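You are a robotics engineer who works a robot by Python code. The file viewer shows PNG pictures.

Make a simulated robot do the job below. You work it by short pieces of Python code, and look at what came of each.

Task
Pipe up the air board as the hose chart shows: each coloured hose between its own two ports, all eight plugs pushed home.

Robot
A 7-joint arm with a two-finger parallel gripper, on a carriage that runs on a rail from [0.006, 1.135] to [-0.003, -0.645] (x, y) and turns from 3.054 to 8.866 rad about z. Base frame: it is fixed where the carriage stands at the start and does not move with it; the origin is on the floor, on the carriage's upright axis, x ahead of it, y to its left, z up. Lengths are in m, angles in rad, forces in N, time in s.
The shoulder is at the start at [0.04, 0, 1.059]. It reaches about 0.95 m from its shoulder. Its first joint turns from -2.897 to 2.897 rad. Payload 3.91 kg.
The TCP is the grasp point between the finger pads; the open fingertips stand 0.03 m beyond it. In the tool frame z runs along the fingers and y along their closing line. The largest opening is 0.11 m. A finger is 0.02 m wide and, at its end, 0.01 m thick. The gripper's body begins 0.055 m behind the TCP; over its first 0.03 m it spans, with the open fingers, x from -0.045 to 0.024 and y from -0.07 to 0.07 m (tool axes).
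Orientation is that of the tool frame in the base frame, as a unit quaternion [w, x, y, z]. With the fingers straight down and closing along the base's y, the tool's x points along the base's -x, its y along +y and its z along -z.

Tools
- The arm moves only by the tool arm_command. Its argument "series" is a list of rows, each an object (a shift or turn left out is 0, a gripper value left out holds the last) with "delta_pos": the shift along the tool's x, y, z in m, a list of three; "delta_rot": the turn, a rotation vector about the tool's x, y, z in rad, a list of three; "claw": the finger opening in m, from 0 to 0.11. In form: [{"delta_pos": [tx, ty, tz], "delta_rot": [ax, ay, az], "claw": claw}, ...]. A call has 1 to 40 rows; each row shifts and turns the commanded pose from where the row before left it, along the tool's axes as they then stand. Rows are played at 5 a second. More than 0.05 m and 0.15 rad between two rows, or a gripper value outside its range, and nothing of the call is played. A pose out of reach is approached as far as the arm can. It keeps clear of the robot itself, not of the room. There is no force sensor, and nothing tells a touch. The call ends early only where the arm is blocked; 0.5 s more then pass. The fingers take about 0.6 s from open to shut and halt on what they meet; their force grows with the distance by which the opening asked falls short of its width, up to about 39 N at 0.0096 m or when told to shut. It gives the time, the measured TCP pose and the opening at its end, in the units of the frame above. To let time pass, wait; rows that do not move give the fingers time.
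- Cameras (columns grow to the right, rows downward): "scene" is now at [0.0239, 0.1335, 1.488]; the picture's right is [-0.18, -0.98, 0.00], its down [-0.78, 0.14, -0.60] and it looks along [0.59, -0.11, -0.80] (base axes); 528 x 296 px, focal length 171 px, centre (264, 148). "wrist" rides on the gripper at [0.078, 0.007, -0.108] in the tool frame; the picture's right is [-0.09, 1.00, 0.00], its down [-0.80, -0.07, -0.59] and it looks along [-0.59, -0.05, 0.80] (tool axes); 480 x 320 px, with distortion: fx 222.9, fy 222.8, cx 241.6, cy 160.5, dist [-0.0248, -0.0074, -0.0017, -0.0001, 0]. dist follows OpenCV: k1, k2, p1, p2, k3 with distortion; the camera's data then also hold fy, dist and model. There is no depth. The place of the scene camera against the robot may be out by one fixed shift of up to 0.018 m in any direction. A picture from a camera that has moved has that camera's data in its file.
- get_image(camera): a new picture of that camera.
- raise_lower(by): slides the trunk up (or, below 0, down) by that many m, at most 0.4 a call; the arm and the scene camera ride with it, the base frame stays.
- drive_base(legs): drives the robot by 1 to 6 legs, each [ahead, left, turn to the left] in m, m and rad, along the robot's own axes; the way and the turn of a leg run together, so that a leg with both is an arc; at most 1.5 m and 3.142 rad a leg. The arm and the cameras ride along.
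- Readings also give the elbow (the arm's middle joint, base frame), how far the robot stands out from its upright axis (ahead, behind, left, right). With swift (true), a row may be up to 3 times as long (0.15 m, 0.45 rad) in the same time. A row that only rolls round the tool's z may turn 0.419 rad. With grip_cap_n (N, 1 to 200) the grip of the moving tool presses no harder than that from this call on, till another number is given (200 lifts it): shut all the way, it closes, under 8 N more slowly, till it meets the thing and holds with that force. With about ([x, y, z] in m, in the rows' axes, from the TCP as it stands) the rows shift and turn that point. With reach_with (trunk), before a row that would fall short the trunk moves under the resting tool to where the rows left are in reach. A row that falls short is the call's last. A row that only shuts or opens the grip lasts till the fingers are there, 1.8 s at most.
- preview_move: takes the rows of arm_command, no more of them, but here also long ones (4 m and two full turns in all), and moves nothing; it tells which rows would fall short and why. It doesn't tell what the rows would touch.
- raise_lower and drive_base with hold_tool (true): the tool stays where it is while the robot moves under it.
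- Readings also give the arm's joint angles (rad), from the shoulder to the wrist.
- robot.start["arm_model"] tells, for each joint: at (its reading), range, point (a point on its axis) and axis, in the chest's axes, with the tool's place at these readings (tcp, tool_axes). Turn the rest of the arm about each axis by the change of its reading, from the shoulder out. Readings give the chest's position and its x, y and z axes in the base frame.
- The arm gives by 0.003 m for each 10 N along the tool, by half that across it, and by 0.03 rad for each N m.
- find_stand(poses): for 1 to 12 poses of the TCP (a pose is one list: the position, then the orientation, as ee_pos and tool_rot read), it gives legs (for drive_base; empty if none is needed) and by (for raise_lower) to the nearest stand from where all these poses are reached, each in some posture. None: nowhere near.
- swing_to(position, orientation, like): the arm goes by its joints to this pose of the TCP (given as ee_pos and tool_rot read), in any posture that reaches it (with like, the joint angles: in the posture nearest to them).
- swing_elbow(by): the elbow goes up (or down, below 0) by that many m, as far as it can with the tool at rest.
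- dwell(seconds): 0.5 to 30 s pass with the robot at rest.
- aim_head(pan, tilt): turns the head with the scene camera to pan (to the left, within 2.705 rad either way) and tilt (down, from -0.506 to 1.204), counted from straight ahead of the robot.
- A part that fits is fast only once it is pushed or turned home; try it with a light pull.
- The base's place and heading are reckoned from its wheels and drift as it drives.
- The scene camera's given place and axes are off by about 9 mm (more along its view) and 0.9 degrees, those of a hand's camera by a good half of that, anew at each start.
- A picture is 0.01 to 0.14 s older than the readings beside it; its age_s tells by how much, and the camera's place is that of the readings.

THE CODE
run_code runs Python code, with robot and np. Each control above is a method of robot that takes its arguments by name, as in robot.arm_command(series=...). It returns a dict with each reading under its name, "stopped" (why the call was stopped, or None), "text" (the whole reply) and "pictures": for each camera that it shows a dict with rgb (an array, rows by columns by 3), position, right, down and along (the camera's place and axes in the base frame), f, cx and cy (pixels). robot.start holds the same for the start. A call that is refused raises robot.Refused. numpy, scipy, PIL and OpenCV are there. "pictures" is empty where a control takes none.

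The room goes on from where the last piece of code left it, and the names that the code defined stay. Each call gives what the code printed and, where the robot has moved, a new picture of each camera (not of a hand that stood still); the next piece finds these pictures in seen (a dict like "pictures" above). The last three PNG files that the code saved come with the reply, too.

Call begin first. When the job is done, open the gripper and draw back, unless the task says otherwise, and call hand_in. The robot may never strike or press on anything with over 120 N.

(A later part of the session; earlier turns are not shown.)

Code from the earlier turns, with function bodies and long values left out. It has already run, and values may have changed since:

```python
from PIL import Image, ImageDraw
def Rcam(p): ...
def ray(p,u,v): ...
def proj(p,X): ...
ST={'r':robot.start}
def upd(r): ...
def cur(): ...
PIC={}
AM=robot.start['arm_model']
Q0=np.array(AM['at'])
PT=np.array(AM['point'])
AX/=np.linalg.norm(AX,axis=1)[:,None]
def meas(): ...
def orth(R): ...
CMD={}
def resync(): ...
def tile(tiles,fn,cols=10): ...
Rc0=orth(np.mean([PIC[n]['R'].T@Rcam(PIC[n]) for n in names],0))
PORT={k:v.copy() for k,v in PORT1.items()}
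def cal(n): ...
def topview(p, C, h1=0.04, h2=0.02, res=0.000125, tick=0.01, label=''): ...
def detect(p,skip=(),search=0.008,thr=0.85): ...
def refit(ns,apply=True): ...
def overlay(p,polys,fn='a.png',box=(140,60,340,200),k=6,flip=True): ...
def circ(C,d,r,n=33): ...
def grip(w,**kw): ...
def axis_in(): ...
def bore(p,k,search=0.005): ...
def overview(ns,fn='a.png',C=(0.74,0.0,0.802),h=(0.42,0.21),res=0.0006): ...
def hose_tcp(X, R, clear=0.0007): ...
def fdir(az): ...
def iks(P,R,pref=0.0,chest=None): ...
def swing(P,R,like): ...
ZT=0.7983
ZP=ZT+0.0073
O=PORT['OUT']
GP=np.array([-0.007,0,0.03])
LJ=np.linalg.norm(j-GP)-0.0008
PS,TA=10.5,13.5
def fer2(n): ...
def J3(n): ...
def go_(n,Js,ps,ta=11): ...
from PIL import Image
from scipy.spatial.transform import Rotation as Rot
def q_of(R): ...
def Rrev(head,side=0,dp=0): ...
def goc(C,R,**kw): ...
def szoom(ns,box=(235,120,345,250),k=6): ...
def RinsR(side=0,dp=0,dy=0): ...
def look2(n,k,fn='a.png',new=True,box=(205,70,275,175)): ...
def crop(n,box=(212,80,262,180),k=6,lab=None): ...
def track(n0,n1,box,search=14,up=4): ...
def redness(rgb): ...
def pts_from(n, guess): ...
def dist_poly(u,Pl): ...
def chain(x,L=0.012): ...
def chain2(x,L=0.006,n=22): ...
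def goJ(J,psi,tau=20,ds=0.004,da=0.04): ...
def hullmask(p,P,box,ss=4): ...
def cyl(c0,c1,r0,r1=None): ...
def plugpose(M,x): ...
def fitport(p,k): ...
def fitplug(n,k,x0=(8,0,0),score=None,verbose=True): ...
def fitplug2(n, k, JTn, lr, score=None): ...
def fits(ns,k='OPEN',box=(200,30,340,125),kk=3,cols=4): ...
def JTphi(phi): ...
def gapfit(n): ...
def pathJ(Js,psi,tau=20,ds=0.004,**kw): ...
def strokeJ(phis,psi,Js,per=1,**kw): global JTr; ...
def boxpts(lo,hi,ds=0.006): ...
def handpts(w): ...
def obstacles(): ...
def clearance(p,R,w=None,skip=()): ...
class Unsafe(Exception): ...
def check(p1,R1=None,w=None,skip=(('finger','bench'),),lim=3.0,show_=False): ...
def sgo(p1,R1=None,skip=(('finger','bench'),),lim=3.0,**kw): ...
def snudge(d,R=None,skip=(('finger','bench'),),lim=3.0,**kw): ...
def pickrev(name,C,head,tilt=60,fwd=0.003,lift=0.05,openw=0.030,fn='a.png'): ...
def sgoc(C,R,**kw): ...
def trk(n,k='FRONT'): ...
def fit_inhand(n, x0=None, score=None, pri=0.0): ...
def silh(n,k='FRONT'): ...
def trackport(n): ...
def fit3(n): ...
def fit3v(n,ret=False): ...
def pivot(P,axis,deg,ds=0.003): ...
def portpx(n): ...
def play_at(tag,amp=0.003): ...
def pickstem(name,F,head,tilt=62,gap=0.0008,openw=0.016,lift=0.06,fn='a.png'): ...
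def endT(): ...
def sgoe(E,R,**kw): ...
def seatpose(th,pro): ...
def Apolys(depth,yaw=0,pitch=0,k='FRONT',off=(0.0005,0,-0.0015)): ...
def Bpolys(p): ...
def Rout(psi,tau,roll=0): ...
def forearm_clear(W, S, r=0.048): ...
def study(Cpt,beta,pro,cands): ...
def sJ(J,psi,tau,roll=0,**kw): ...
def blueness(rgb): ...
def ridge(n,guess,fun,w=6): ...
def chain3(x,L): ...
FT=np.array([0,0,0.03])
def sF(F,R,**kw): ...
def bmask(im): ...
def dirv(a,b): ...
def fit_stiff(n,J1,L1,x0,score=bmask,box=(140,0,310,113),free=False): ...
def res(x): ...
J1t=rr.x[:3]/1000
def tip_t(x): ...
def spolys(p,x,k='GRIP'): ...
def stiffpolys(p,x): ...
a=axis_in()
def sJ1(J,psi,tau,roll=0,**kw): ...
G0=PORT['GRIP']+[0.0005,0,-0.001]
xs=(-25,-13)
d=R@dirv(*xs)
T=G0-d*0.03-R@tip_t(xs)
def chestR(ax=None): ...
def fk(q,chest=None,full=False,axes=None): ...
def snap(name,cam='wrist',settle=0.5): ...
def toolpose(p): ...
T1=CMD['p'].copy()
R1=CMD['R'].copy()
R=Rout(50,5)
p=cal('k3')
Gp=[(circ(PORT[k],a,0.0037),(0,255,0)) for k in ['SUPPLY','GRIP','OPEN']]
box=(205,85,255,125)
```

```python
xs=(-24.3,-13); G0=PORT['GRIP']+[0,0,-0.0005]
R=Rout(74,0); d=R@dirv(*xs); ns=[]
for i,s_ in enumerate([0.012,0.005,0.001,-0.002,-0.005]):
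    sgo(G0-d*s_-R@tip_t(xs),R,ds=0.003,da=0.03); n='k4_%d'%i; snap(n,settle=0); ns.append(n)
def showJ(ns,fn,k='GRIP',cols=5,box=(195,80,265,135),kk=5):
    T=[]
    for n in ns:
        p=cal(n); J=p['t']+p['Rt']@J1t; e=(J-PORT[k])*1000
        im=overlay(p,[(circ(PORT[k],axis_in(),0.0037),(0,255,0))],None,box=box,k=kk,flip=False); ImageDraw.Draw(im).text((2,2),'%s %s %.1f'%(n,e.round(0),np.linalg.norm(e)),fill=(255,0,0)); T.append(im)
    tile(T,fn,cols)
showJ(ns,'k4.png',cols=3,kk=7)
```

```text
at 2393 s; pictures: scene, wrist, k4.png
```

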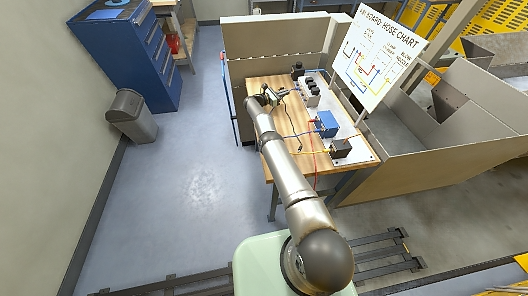

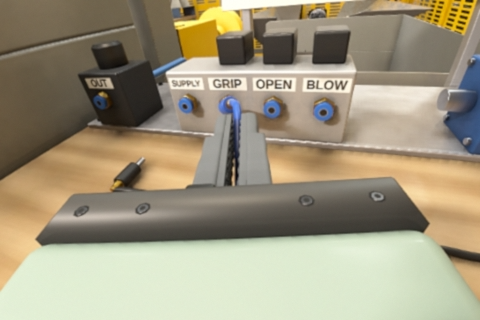

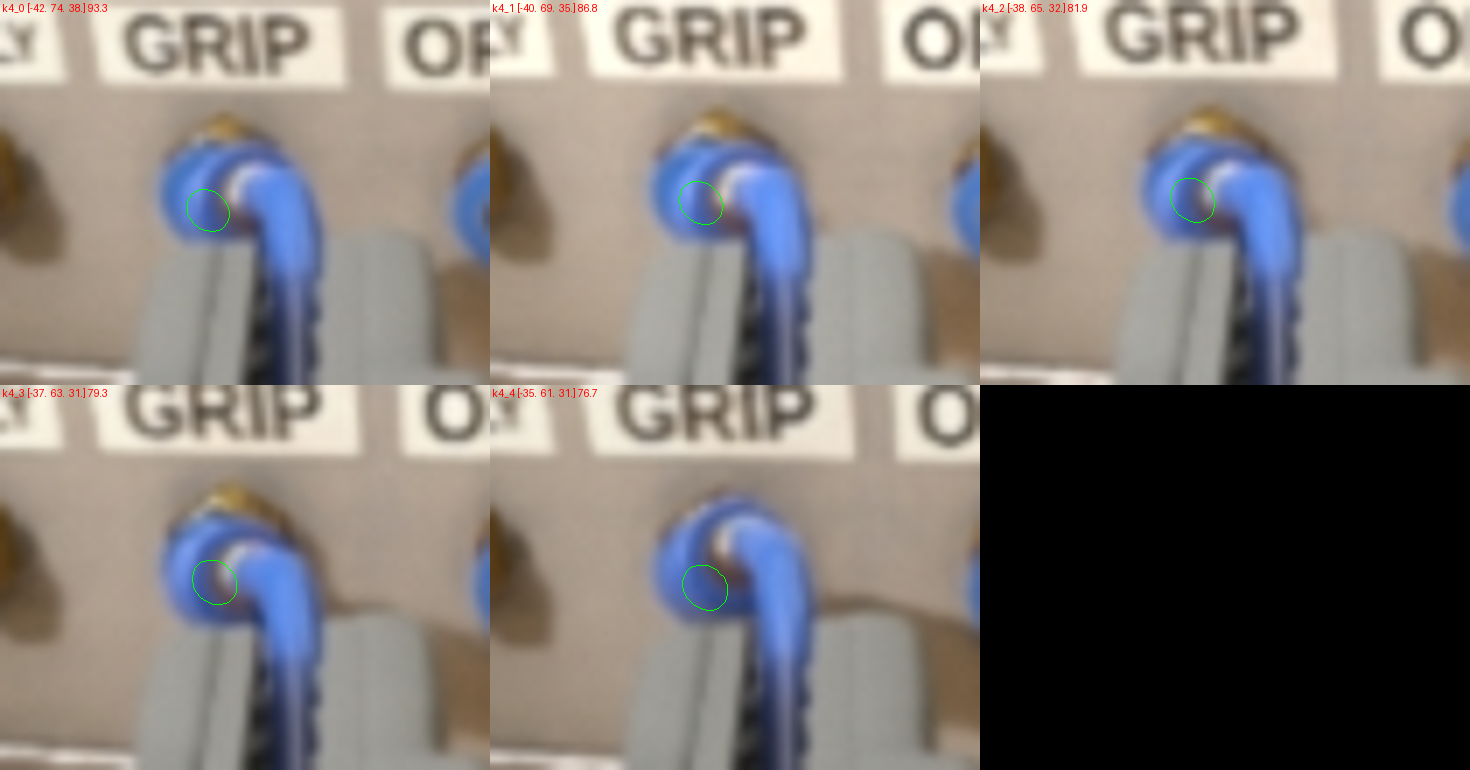

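```python
def orb(n,dx,dz,ch,psi,tau,k='GRIP',ds=0.004,settle=0):
    dy=np.sqrt(ch**2-dx**2-dz**2); sJ1(PORT[k]+[0,0,-0.0005]+np.array([dx,dy,dz])/1000,psi,tau,ds=ds,da=0.04); snap(n,settle=settle); ns.append(n)
ns=[]
for i,(dx,dz,ch,psi,tau) in enumerate([(-30,22,77,70,2),(-25,12,77,64,4),(-20,3,77,56,6),(-20,0,77,45,8),(-20,0,77,33,8),(-20,0,77,21,8)]):
    orb('k5_%d'%i,dx,dz,ch,psi,tau)
showJ(ns,'k5.png',cols=3,kk=5,box=(195,70,305,150))
```

```text
at 2402 s; pictures: scene, wrist, k5.png
```

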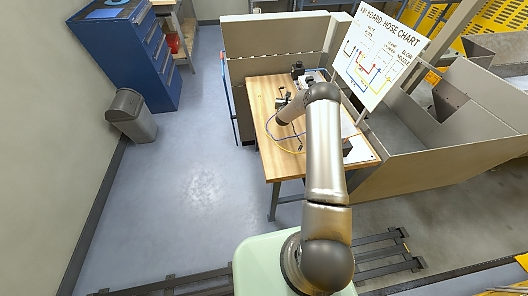

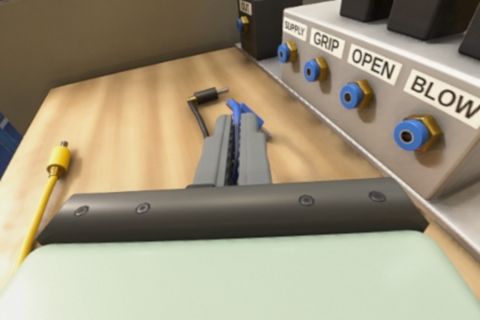

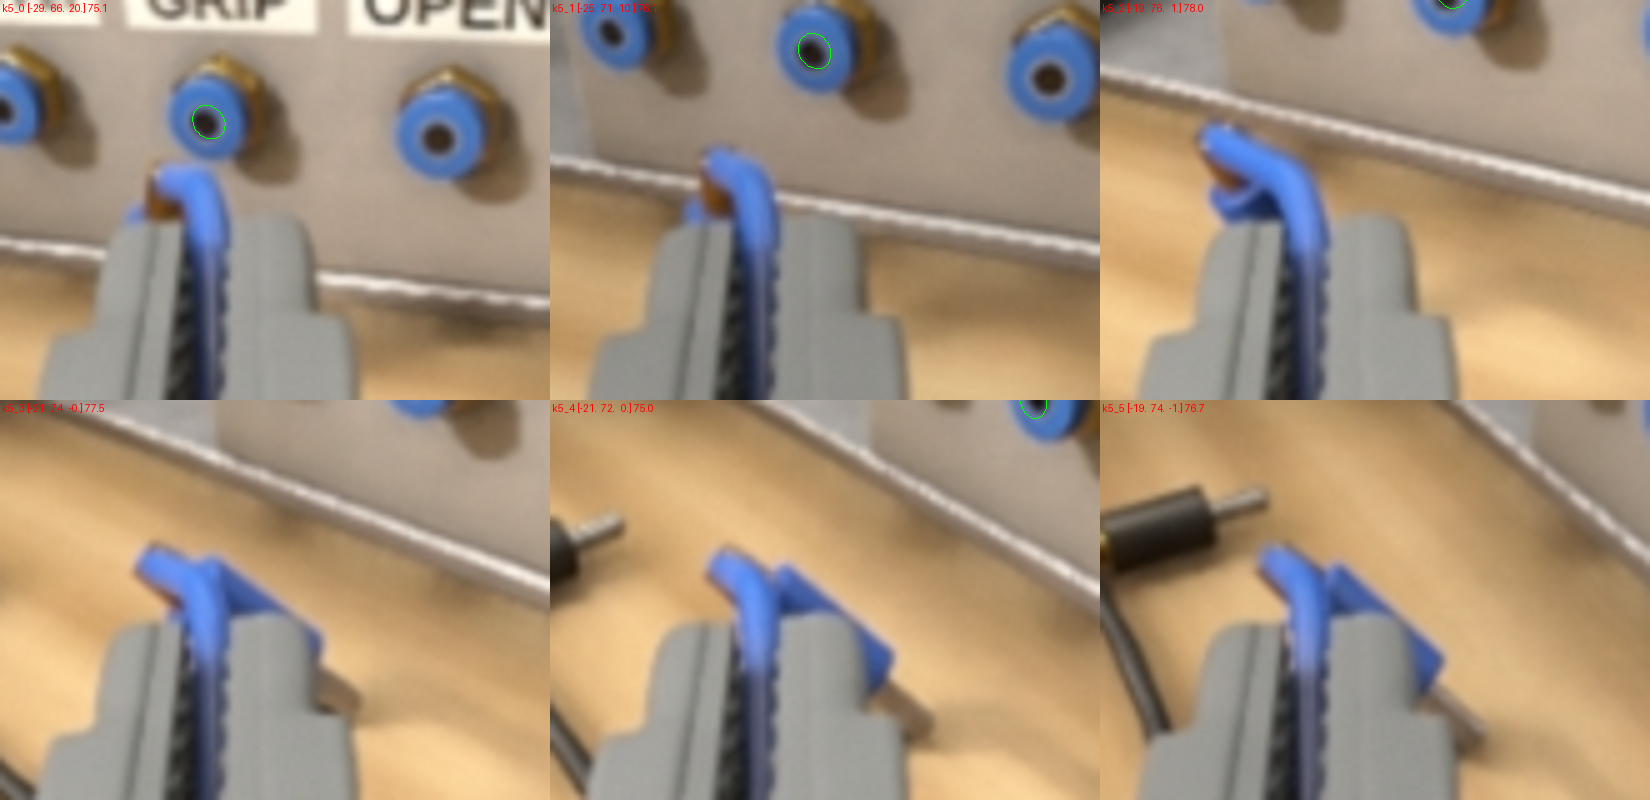

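```python
print(PS,TA,O,PORT['OUT'],PORT['SUPPLY'])
Ob=PORT['OUT']
HP=handpts(0.02)
def clr(T,R,w=0.02):
    return clearance(T,R,w,skip=('reg','cOUT'))[0]
def Rrl(psi,tau,roll): return Rout(psi,tau,roll)
R=Rout(0,0,30); print(R.round(2))
def best(Jrel,Jt,rolls=(0,)):
    out=[]
    for roll in rolls:
        b=None
        for psi in range(-2,26,2):
            for tau in range(0,22,2):
                R=Rout(psi,tau,roll); T=Ob+np.array(Jrel)/1000-R@Jt; W=T-0.205*R[:,2]
                if b is not None and W[0]>=b[0]: continue
                c=clr(T,R)
                if c[0]>=2.5: b=(W[0].round(4),psi,tau,roll,c,W.round(3))
        out.append(b)
    return out
Jt=np.array([0.008,0.007,0.070])
for Jrel in [(0,-4,60),(0,20,42),(0,38,10),(0,47,0),(0,43,0)]:
    print(Jrel); [print('  ',b) for b in best(Jrel,Jt,(0,-35))]
```

```text
10.5 13.5 [ 1.0507 -0.1294  0.8492] [ 1.0511 -0.1241  0.8512] [ 0.9195 -0.1219  0.8506]
[[ 0.   -0.    1.  ]
 [-0.5  -0.87 -0.  ]
 [ 0.87 -0.5  -0.  ]]
(0, -4, 60)
   (np.float64(0.7799), 8, 4, 0, (5.7, 'body', 'sol'), array([ 0.78 , -0.083,  0.922]))
   (np.float64(0.7801), 6, 10, -35, (3.8, 'body', 'valve'), array([ 0.78 , -0.098,  0.949]))
(0, 20, 42)
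   (np.float64(0.7805), 0, 12, 0, (6.9, 'body', 'valve'), array([ 0.78 , -0.097,  0.943]))
   (np.float64(0.7794), 8, 6, -35, (5.8, 'body', 'cSUPPLY'), array([ 0.779, -0.065,  0.911]))
(0, 38, 10)
   (np.float64(0.7797), 8, 2, 0, (2.7, 'body', 'cSUPPLY'), array([ 0.78 , -0.041,  0.863]))
   (np.float64(0.7777), 6, 4, -35, (4.3, 'body', 'cSUPPLY'), array([ 0.778, -0.056,  0.87 ]))
(0, 47, 0)
   (np.float64(0.7772), 4, 2, 0, (2.6, 'body', 'cSUPPLY'), array([ 0.777, -0.051,  0.853]))
   (np.float64(0.7773), 4, 6, -35, (2.8, 'body', 'bench'), array([ 0.777, -0.057,  0.869]))
(0, 43, 0)
   (np.float64(0.7783), 6, 2, 0, (3.1, 'body', 'cSUPPLY'), array([ 0.778, -0.045,  0.853]))
   (np.float64(0.7781), 4, 8, -35, (4.0, 'body', 'cSUPPLY'), array([ 0.778, -0.061,  0.879]))
at 2402 s; pictures: none, as the robot has not moved
```

```python
print(ST['r']['elbow'])
sF([0.83,0.0,0.86],Rout(10,25)); sF([0.81,0.025,0.845],Rout(0,38)); sF([0.775,0.025,0.815],Rout(0,40)); sF([0.765,0.025,0.810],Rout(0,40),ds=0.005)
snap('k6'); grip(0.03); sF([0.74,0.025,0.88],Rout(0,45))
print(ST['r']['elbow'],ST['r']['joint angles'])
sF([0.72,0.0,0.95],Rout(0,55)); snap('k7'); sF([0.56,0.0,0.95],Rout(0,70)); snap('k8')
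overview(['k7','k8'],'k8o.png')
```

```text
[0.3865, 0.0206, 1.154]
[0.303, 0.0238, 1.2901] [0.394, 0.724, 0.29, 1.717, 0.401, -0.058, 2.494]
at 2415 s; pictures: scene, wrist, k8o.png
```

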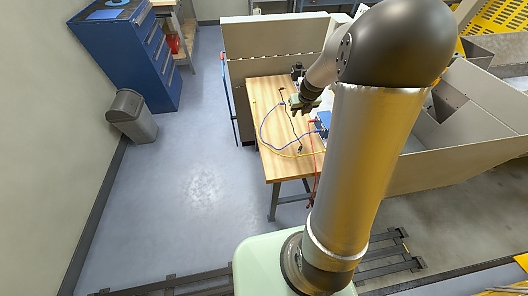

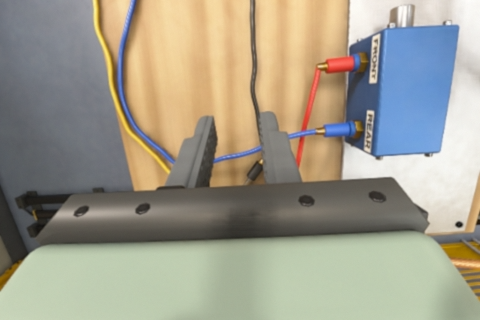

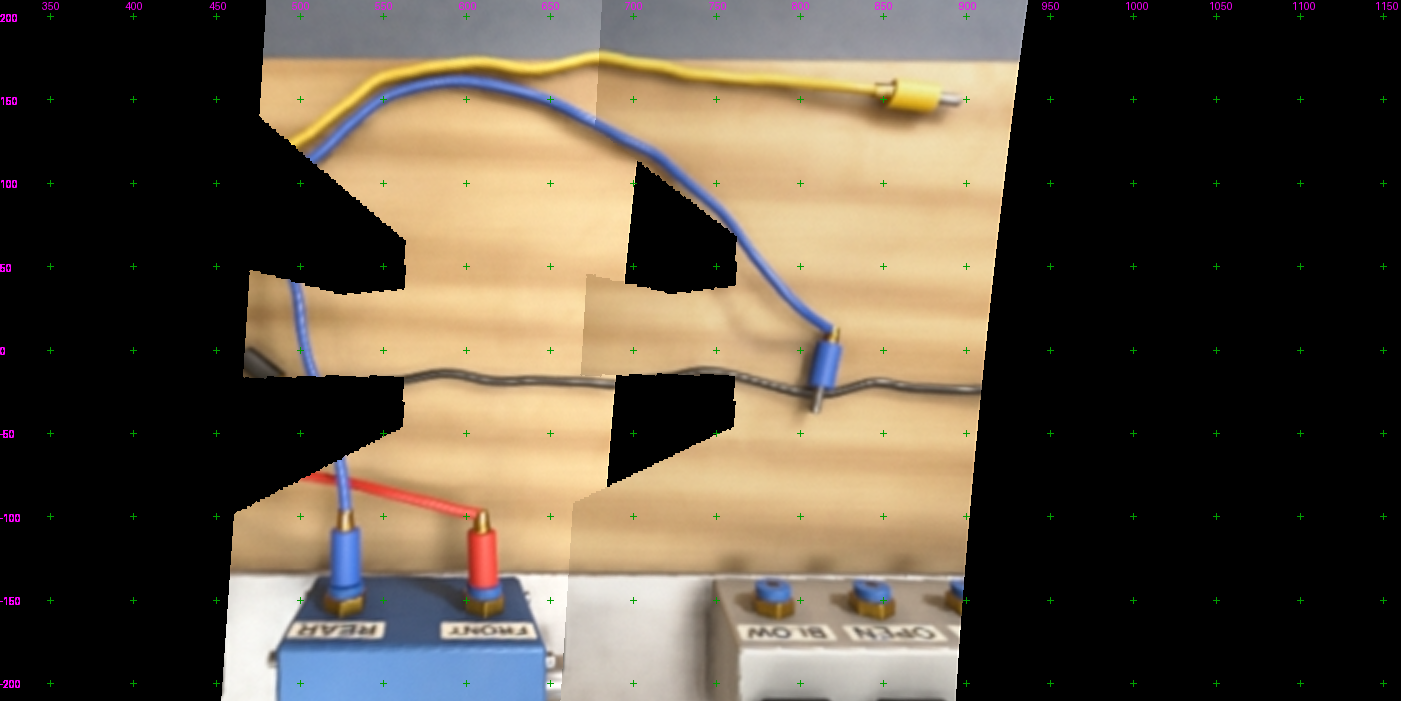

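```python
sF([0.74,0.14,0.90],Rout(7,55)); snap('k9')
p=cal('k9'); topview(p,[0.84,0.14,ZP],0.08,0.04,res=0.0002).save('k9t.png'); print(ST['r']['joint angles'])
```

```text
[-0.438, 0.764, -0.557, 1.59, 0.745, 0.33, 2.766]
at 2419 s; pictures: scene, wrist, k9t.png
```

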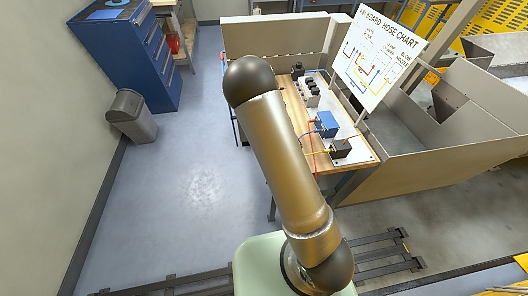

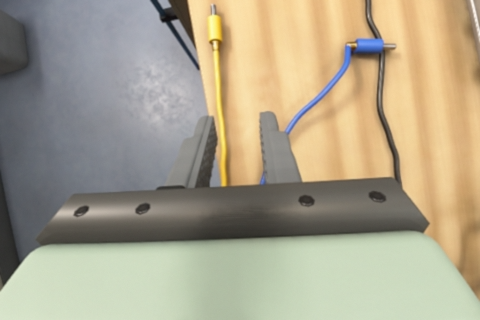

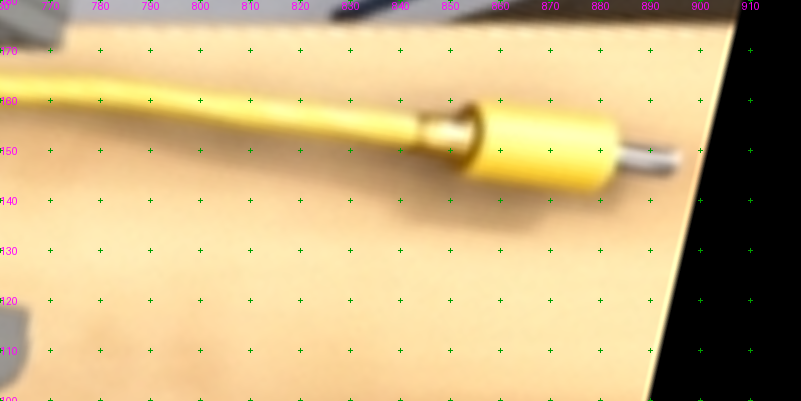

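```python
def fgrab(C,head,tau=50,fwd=0.004,openw=0.03,clear=0.0008,cap=200):
    R=Rout(-head,tau); f=fdir(head); T=hose_tcp(np.array([C[0],C[1],ZP])+fwd*f,R,clear)
    sgo(T+[0,0,0.022],R,ds=0.025,claw=openw); sgo(T+[0,0,0.005],R,ds=0.008); sgo(T,R,ds=0.003)
    grip(0.0,grip_cap_n=cap); print('w',ST['r']['grip_width']); return T,R
def fput(C,head,tau=50,fwd=0.004,openw=0.03,lift=0.015,up=0.05,clear=0.001):
    R=Rout(-head,tau); f=fdir(head); T=hose_tcp(np.array([C[0],C[1],ZP])+fwd*f,R,clear)
    if lift: sgo(CMD['p']+[0,0,lift],ds=0.01)
    sgo(T+[0,0,max(lift,0.002)],R,ds=0.02,da=0.1); sgo(T+[0,0,0.002],R,ds=0.006); sgo(T,R,ds=0.002)
    grip(openw); sgo(T+[0,0,0.012],R,ds=0.006); sgo(T+[0,0,up]-f*up*0.6,R,ds=0.025)
fgrab([0.868,0.151],-6,45); fput([0.925,0.105],-8,45)
sF([0.74,0.03,0.93],Rout(0,50)); snap('k10')
sF([0.60,0.03,0.97],Rout(0,55)); snap('k11')
overview(['k10','k11'],'k11o.png')
```

```text
w 0.013
at 2436 s; pictures: scene, wrist, k11o.png
```

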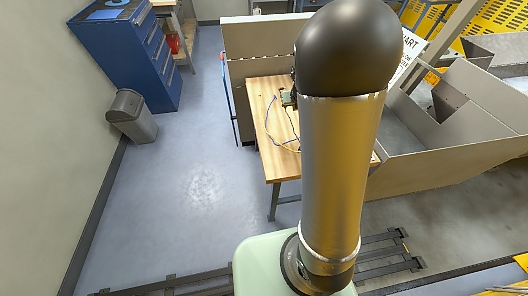

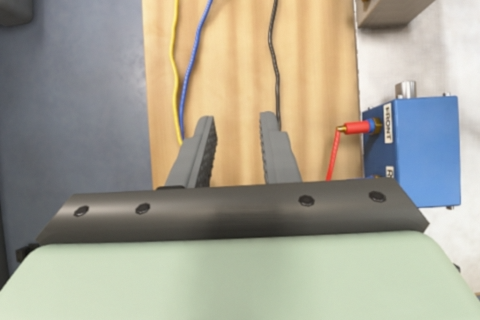

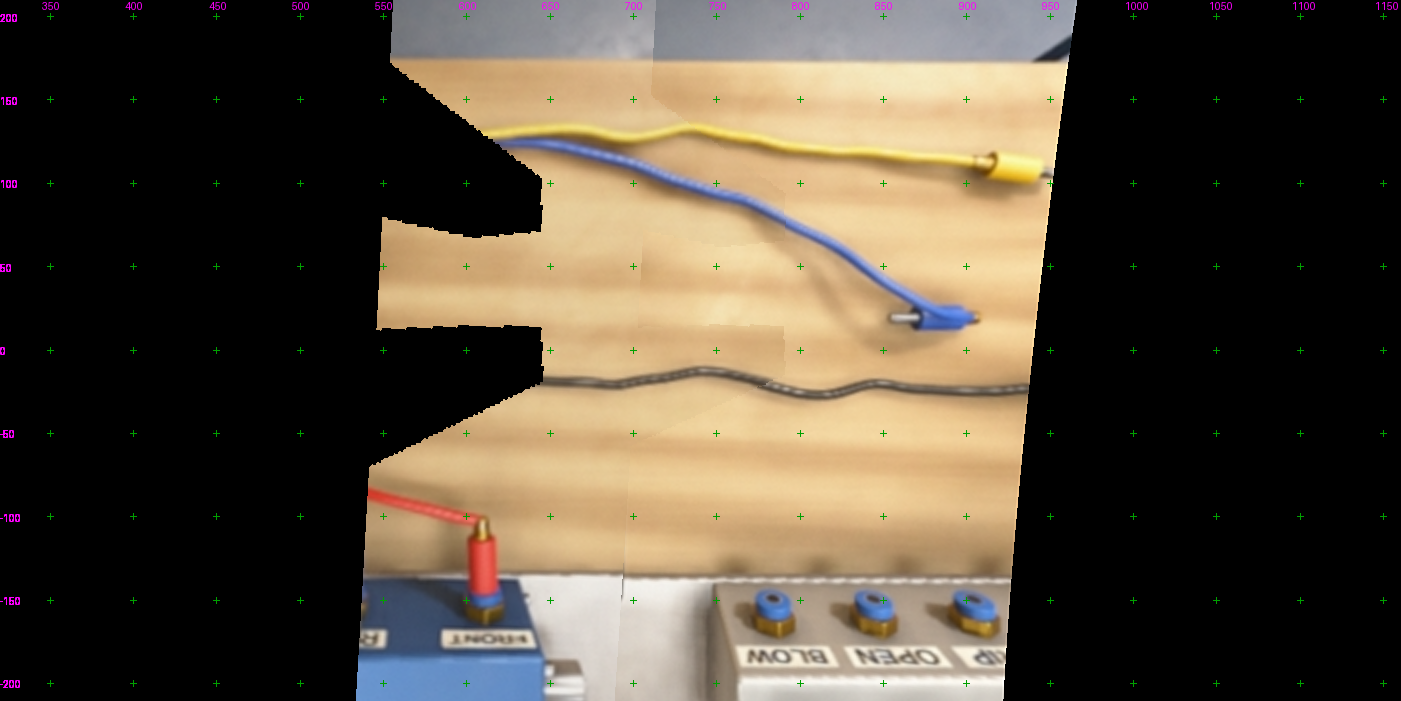

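```python
sF([0.86,-0.035,0.86],Rout(0,42),ds=0.03,claw=0.06); snap('k12')
p=cal('k12'); topview(p,[0.92,-0.02,ZT+0.004],0.075,0.05,res=0.000125).save('k12t.png')
print(GP,LJ)
```

```text
[-0.007  0.     0.03 ] 0.05121770308242298
at 2439 s; pictures: scene, wrist, k12t.png
```

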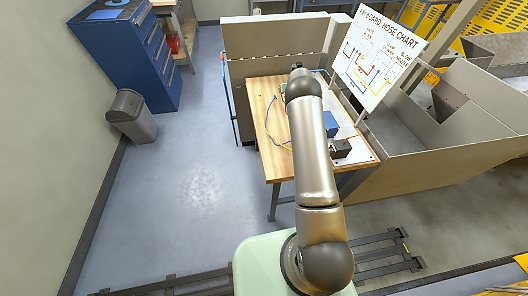

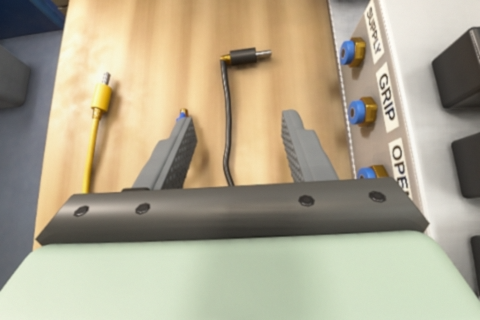

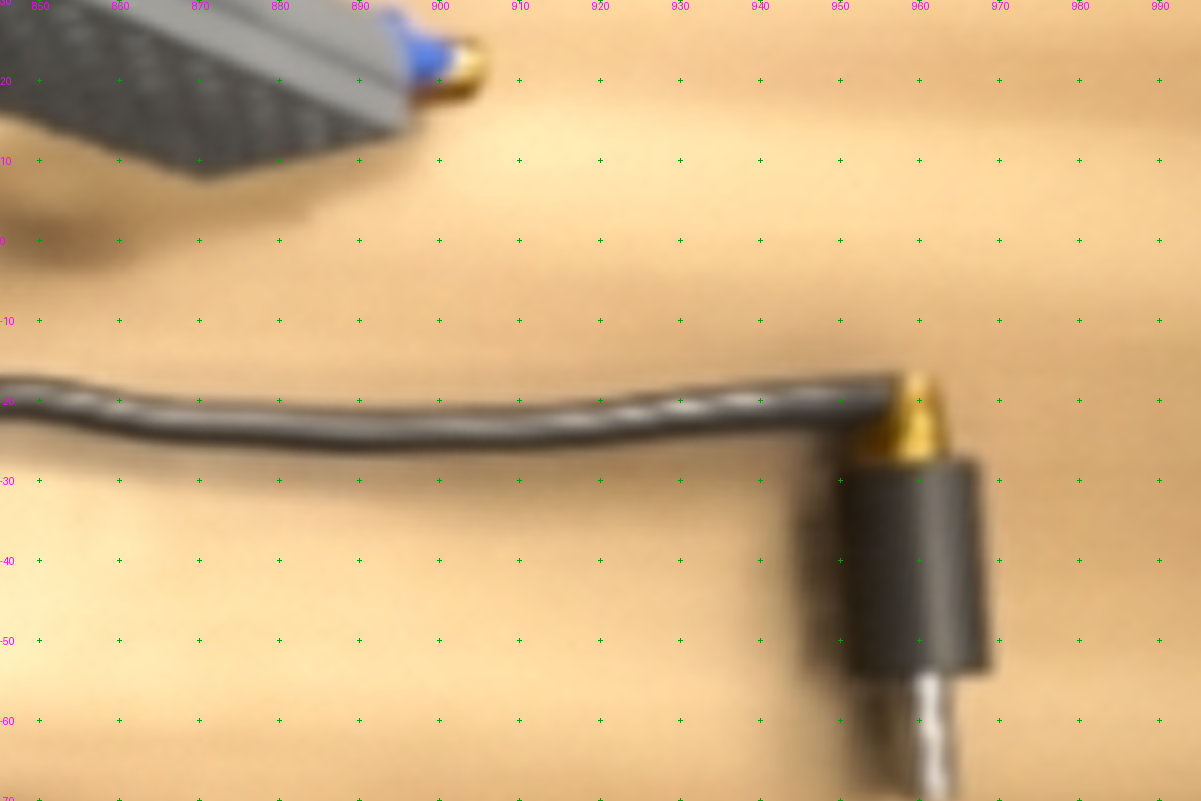

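```python
sF([0.82,0.04,0.88],Rout(10,45),ds=0.03,claw=0.06); snap('k13')
sF([0.80,0.09,0.88],Rout(40,40),ds=0.03); snap('k14')
tile([Image.fromarray(PIC[n]['rgb']).crop((140,20,340,190)).resize((800,680),Image.BICUBIC) for n in ['k13','k14']],'k14.png',2)
```

```text
go err mm [  4.7 -17.7   0.2] deg [1.01 1.53 8.89]
at 2443 s; pictures: scene, wrist, k14.png
```

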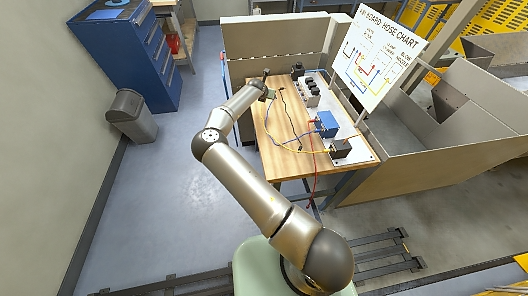

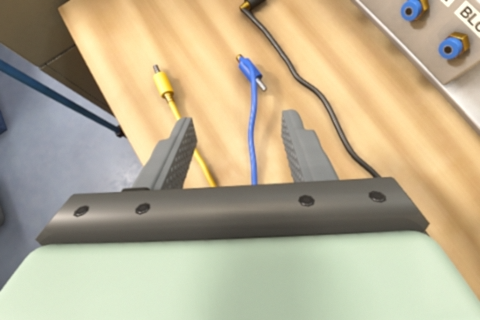

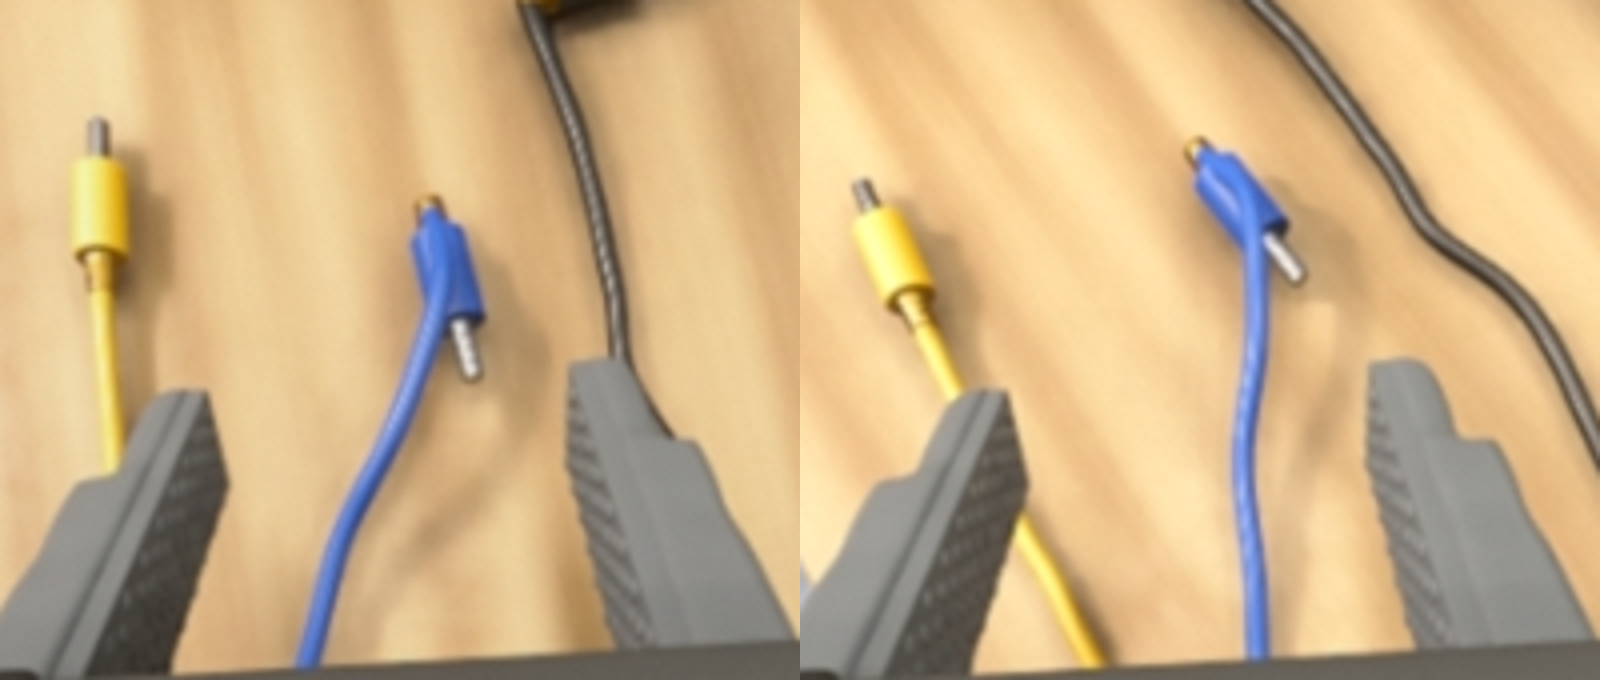

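```python
print(ST['r']['text']); print(PIC['k13']['q'],PIC['k14']['q']); print(CMD['p'],meas()[0])
```

```text
time_s: 2442.8
ee_pos: [0.7875, 0.087, 0.8998]
tool_rot: [0.111, 0.879, -0.245, 0.393]
grip_width: 0.0599
joint angles: [-0.726, 1.407, -1.382, 1.382, 1.463, 0.579, 3.018]
elbow: [0.3424, 0.3442, 1.0871]
trunk travel left (down, up): [-0.474, 0.116]
robot x, y, heading: [0.0011, 0.1165, 0.018]
stands out: [0.832, 0.209, 1.233, 0.971]
chest position: [-0.0002, 0.1142, 1.0283]
chest axes: [[0.9999, 0.0136, 0.0], [-0.0136, 0.9999, 0.0], [0.0, 0.0, 1.0]]
head pan, tilt: [-0.213, 0.946]
[-0.218, 0.937, -0.506, 1.384, 1.241, 0.237, 2.258] [-0.726, 1.407, -1.382, 1.382, 1.463, 0.579, 3.018]
[0.7836 0.1004 0.8993] [0.7872 0.0869 0.8997]
at 2443 s; pictures: none, as the robot has not moved
```

```python
resync(); sgo(CMD['p']+[-0.04,0,0.08],ds=0.02)
R=Rout(38,45); F=np.array([0.80,0.075,0.95]); T=F-R@FT
for q in iks(T,R): print(q.round(2))
Rg=Rout(38,45); Tg=np.array([0.85,0.04,0.808])-Rg@FT
for q in iks(Tg,Rg): print('g',q.round(2))
```

```text
[-0.09  0.81 -0.    1.28 -0.94  0.65 -1.72]
[-0.09  0.81  0.    1.28  2.2  -0.65  1.42]
[-0.56  0.99 -0.89  1.28 -2.84 -0.5   0.65]
g [-0.03  1.15 -0.    1.03 -1.03  0.56 -1.64]
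g [-0.03  1.15  0.    1.03  2.11 -0.56  1.5 ]
g [-0.37  1.29 -0.79  1.03 -2.84 -0.42  0.74]
at 2444 s; pictures: scene, wrist
```

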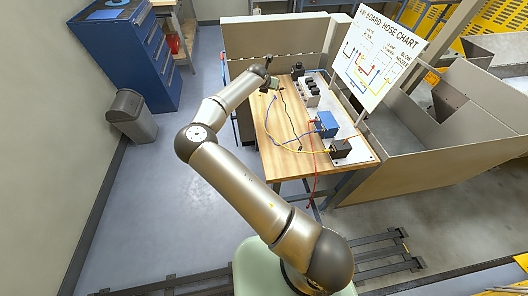

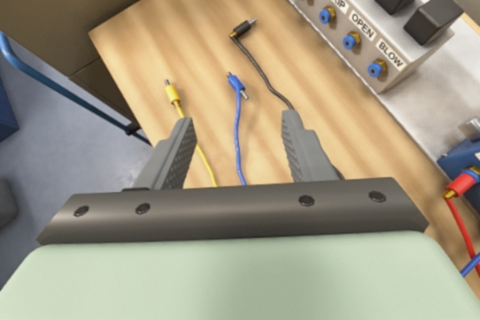

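```python
swing(T,R,[-0.09,0.81,0,1.28,2.2,-0.65,1.42])
# triangulate blue hose centre line from k13/k14
def bluepts(n,rows):
    im=PIC[n]['rgb'].astype(float); out=[]
    for v in rows:
        s=np.clip(im[v,205:275,2]-im[v,205:275,0]-30,0,None)
        if s.sum()>50: out.append((205+(s*np.arange(70)).sum()/s.sum(),v))
    return np.array(out)
a_=bluepts('k13',range(104,180,6)); b_=bluepts('k14',range(84,180,1)); pa,pb=cal('k13'),cal('k14')
for u,v in a_:
    o,r_=ray(pa,u,v); zs=np.arange(0.798,0.85,0.0005); P=o+r_*((zs-o[2])/r_[2])[:,None]; uv=proj(pb,P)
    e=np.abs(uv[:,0]-np.interp(uv[:,1],b_[:,1],b_[:,0])); i=e.argmin(); print(P[i].round(4),e[i].round(1))
```

```text
t 2447.3 pos [0.7838, 0.088, 0.9707] q [0.126, 0.874, -0.3, 0.362] w 0.0599 j [-0.089, 0.812, -0.005, 1.283, 2.204, -0.651, 1.421] elb [0.3383, 0.1464, 1.2619] chest [-0.0002, 0.1142, 1.0282]
[0.8573 0.0277 0.824 ] 0.0
[0.8522 0.031  0.823 ] 0.0
[0.847  0.0344 0.8225] 0.0
[0.8421 0.0378 0.821 ] 0.0
[0.837  0.0415 0.8205] 0.0
[0.832  0.0457 0.82  ] 0.0
[0.8271 0.0501 0.819 ] 0.0
[0.8226 0.0546 0.8165] 0.0
[0.8178 0.0587 0.8145] 0.0
[0.8127 0.0622 0.813 ] 0.0
[0.8074 0.0652 0.812 ] 0.0
[0.8019 0.068  0.812 ] 0.0
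[0.7965 0.0708 0.811 ] 0.0
at 2447 s; pictures: scene, wrist
```

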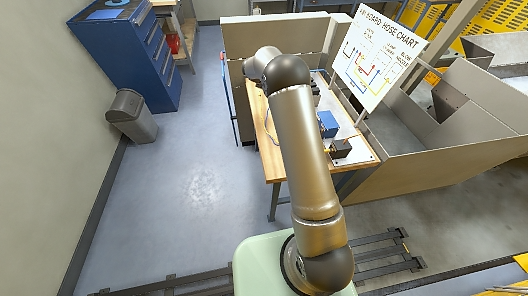

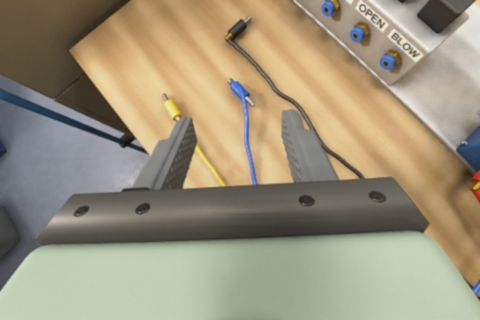

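```python
R=Rout(35,42)
sF([0.843,0.037,0.86],R,ds=0.025,claw=0.022); sF([0.849,0.033,0.819],R,ds=0.008); grip(0.0,grip_cap_n=200); print(ST['r']['grip_width'])
sF([0.86,0.03,0.885],R); sF([0.905,0.025,0.885],Rout(15,32)); snap('k15',settle=1.0)
print(ST['r']['joint angles'])
Image.fromarray(PIC['k15']['rgb']).crop((160,30,340,190)).resize((900,800),Image.BICUBIC).save('k15.png')
```

```text
0.0046
[-0.08, 1.098, -0.3, 1.075, 1.859, -0.04, 1.627]
at 2456 s; pictures: scene, wrist, k15.png
```

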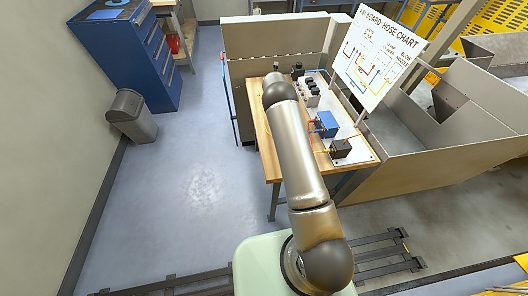

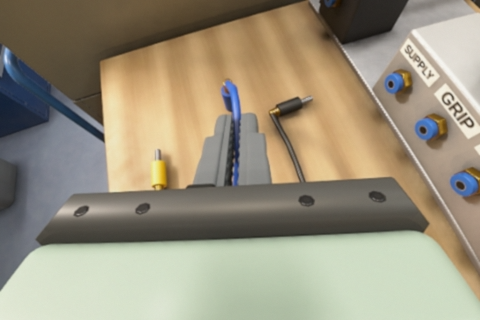

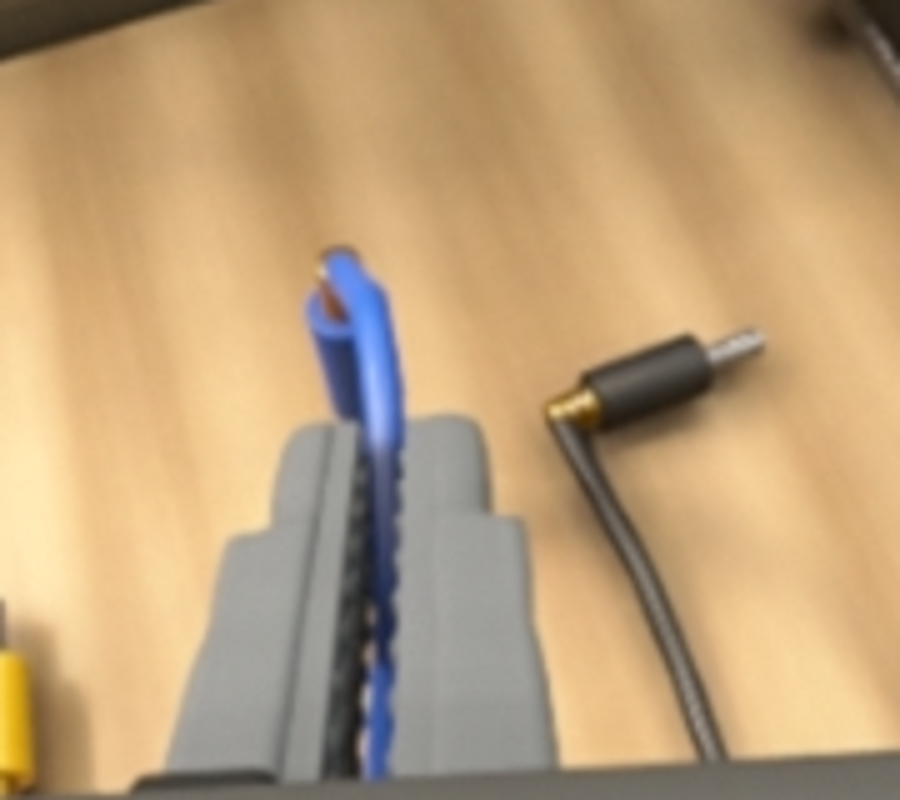

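```python
R=Rout(15,32)
for F in [(0.915,0.025,0.872),(0.905,0.027,0.862),(0.888,0.028,0.850),(0.872,0.028,0.835),(0.860,0.028,0.820),(0.850,0.028,0.810)]:
    sF(F,R,ds=0.008)
snap('k16'); grip(0.022); sF([0.84,0.03,0.86],Rout(10,38)); snap('k17')
topview(cal('k17'),[0.91,0.0,ZP],0.075,0.05,res=0.000125).save('k17t.png')
```

```text
at 2469 s; pictures: scene, wrist, k17t.png
```

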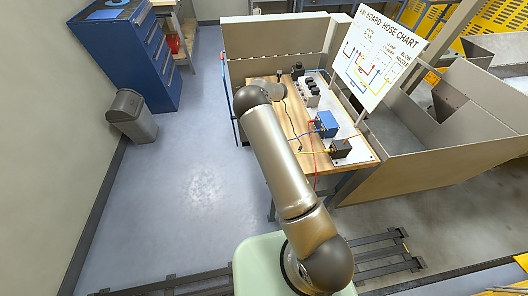

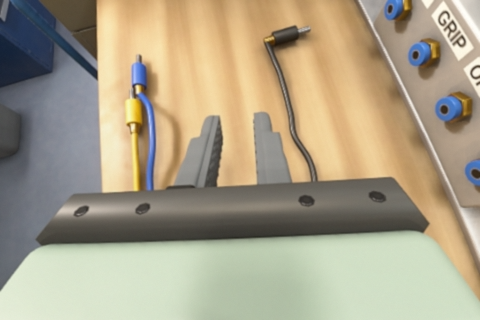

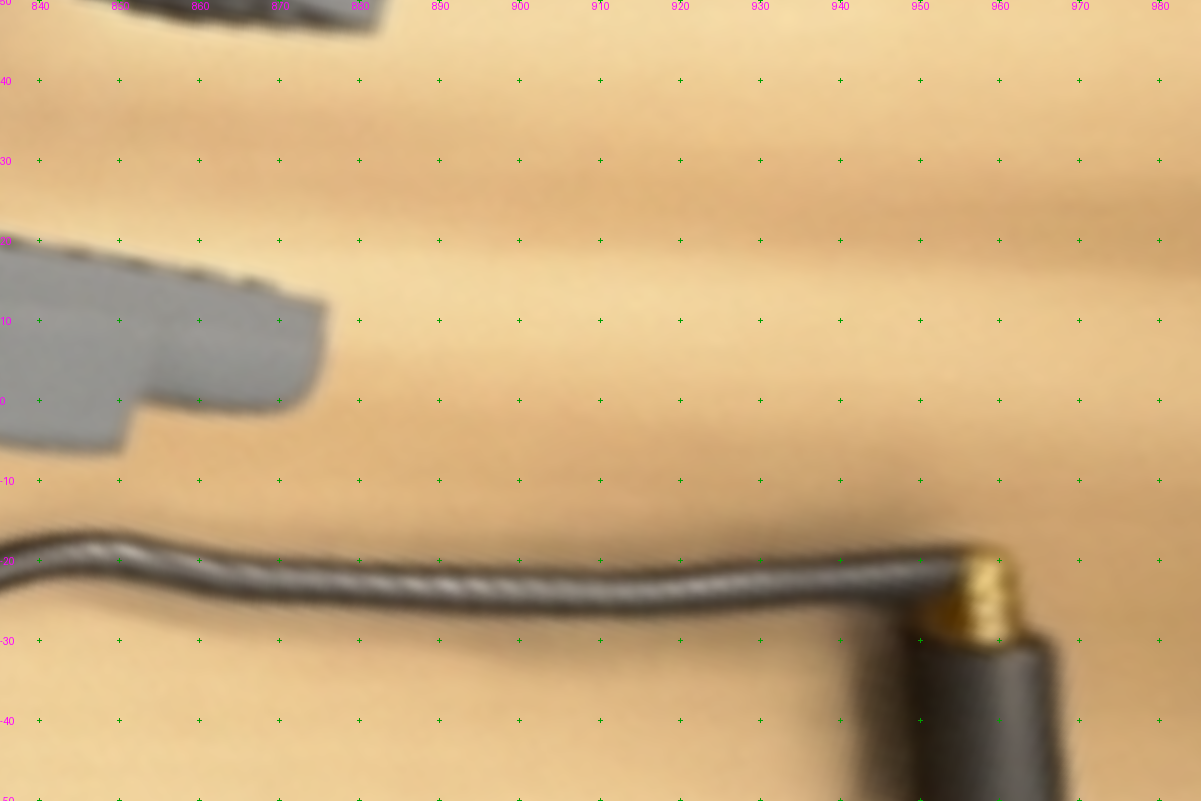

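```python
r=upd(robot.raise_lower(by=-0.07,hold_tool=True)); resync()
sF([0.90,0.105,0.85],Rout(10,30),claw=0.03); snap('k18')
print(ST['r']['joint angles'],ST['r']['elbow'],ST['r']['chest position'])
topview(cal('k18'),[0.96,0.10,ZP],0.06,0.04,res=0.000125).save('k18t.png')
```

```text
[-0.394, 1.11, -0.735, 1.175, 1.868, 0.178, 1.918] [0.3771, 0.2311, 1.0992] [-0.0006, 0.1138, 0.9568]
at 2473 s; pictures: scene, wrist, k18t.png
```

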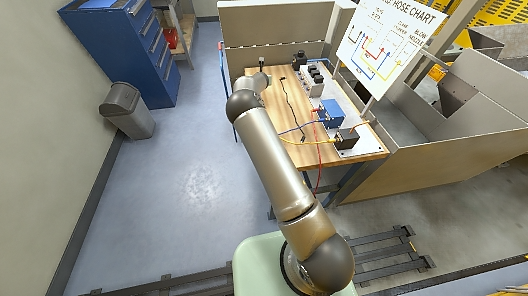

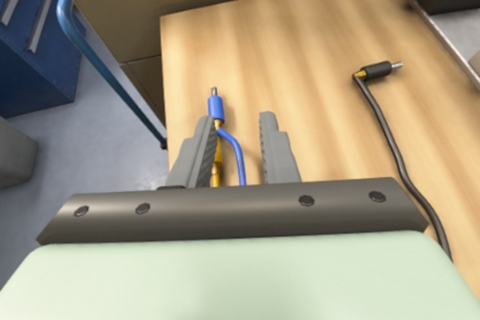

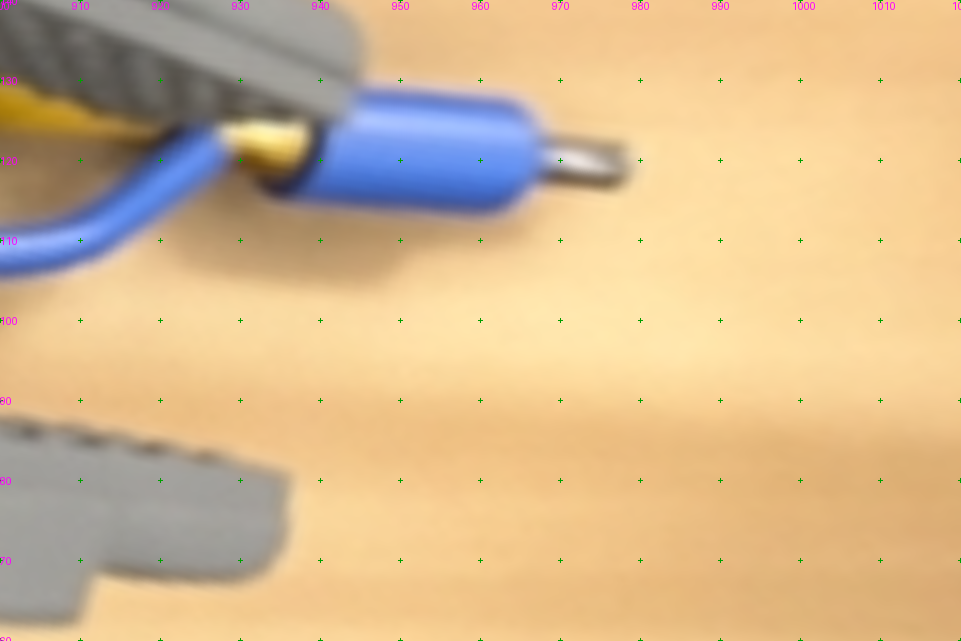

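```python
T,R=fgrab([0.951,0.1215],-4,38,fwd=0.002)
sgo(T+[0,0,0.02],ds=0.01)
R=Rout(0,38); T=hose_tcp(np.array([0.9215+0.002,-0.001,ZP]),R,0.001)
sgo(T+[0,0,0.02],R,ds=0.02); sgo(T+[0,0,0.004],R,ds=0.006); sgo(T,R,ds=0.002); snap('k19')
print(ST['r']['joint angles'],ST['r']['elbow'])
topview(cal('k19'),[0.935,-0.015,ZP],0.045,0.03,res=0.0001,tick=0.005).save('k19t.png')
```

```text
w 0.0137
[-0.068, 1.295, -0.712, 0.773, 1.454, 0.503, 2.211] [0.4114, 0.1203, 1.0408]
at 2482 s; pictures: scene, wrist, k19t.png
```

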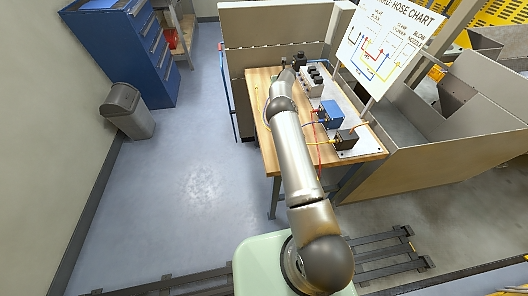

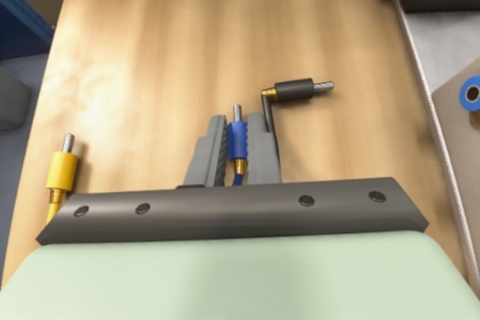

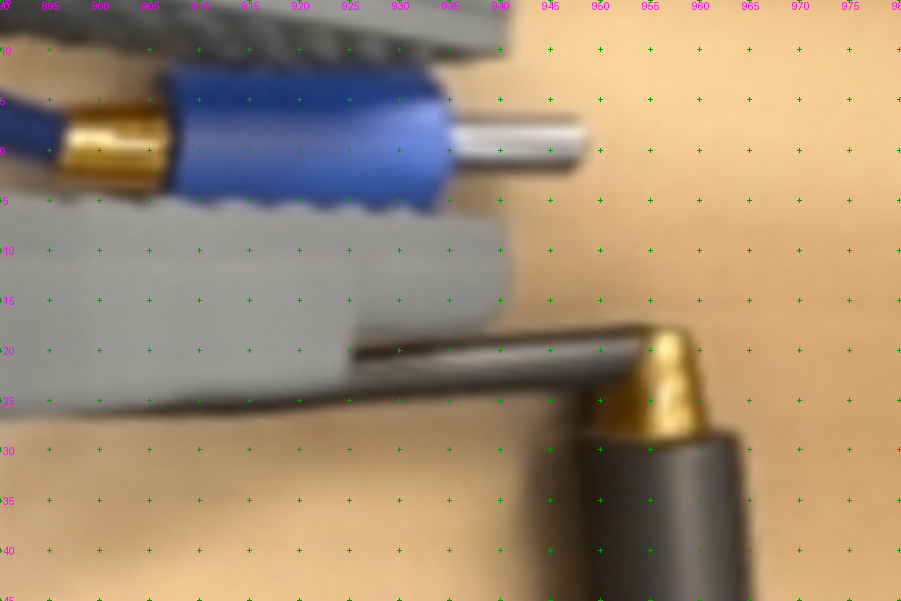

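```python
def cornerT(Pc,R,w): return np.array(Pc)-R@np.array([-0.01,-w/2,0.03])
R0=Rout(0,38); w=0.0147
Pc=T+R0@np.array([-0.01,-w/2,0.03]); print(Pc)
grip(0.019)
Rr=Rot.from_rotvec([np.radians(-18),0,0]).as_matrix()@R0
P2=Pc+[-0.003,0.0015,0.003]
sgo(cornerT(P2,Rr,0.019),Rr,ds=0.003,da=0.08)
for w in (0.026,0.033,0.040):
    sgo(cornerT(P2,Rr,w),Rr,ds=0.004,claw=w)
R1=Rout(0,26)
sgo(cornerT(P2+[-0.002,0,0],R0,0.04),R0,ds=0.004,da=0.08)
P3=np.array([0.9115,Pc[1]+0.001,ZT+0.0012])
sgo(cornerT(P3+[0.003,0,0.001],R1,0.04),R1,ds=0.004,da=0.05,lim=1.0); snap('k20')
print(clearance(CMD['p'],R1)[:3])
topview(cal('k20'),[0.93,-0.012,ZP],0.045,0.03,res=0.0001,tick=0.005).save('k20t.png')
```

```text
[0.9235 0.0063 0.7993]
[(2.0, 'finger', 'bench'), (7.8, 'body', 'bench'), (33.7, 'wrist', 'bench')]
at 2489 s; pictures: scene, wrist, k20t.png
```

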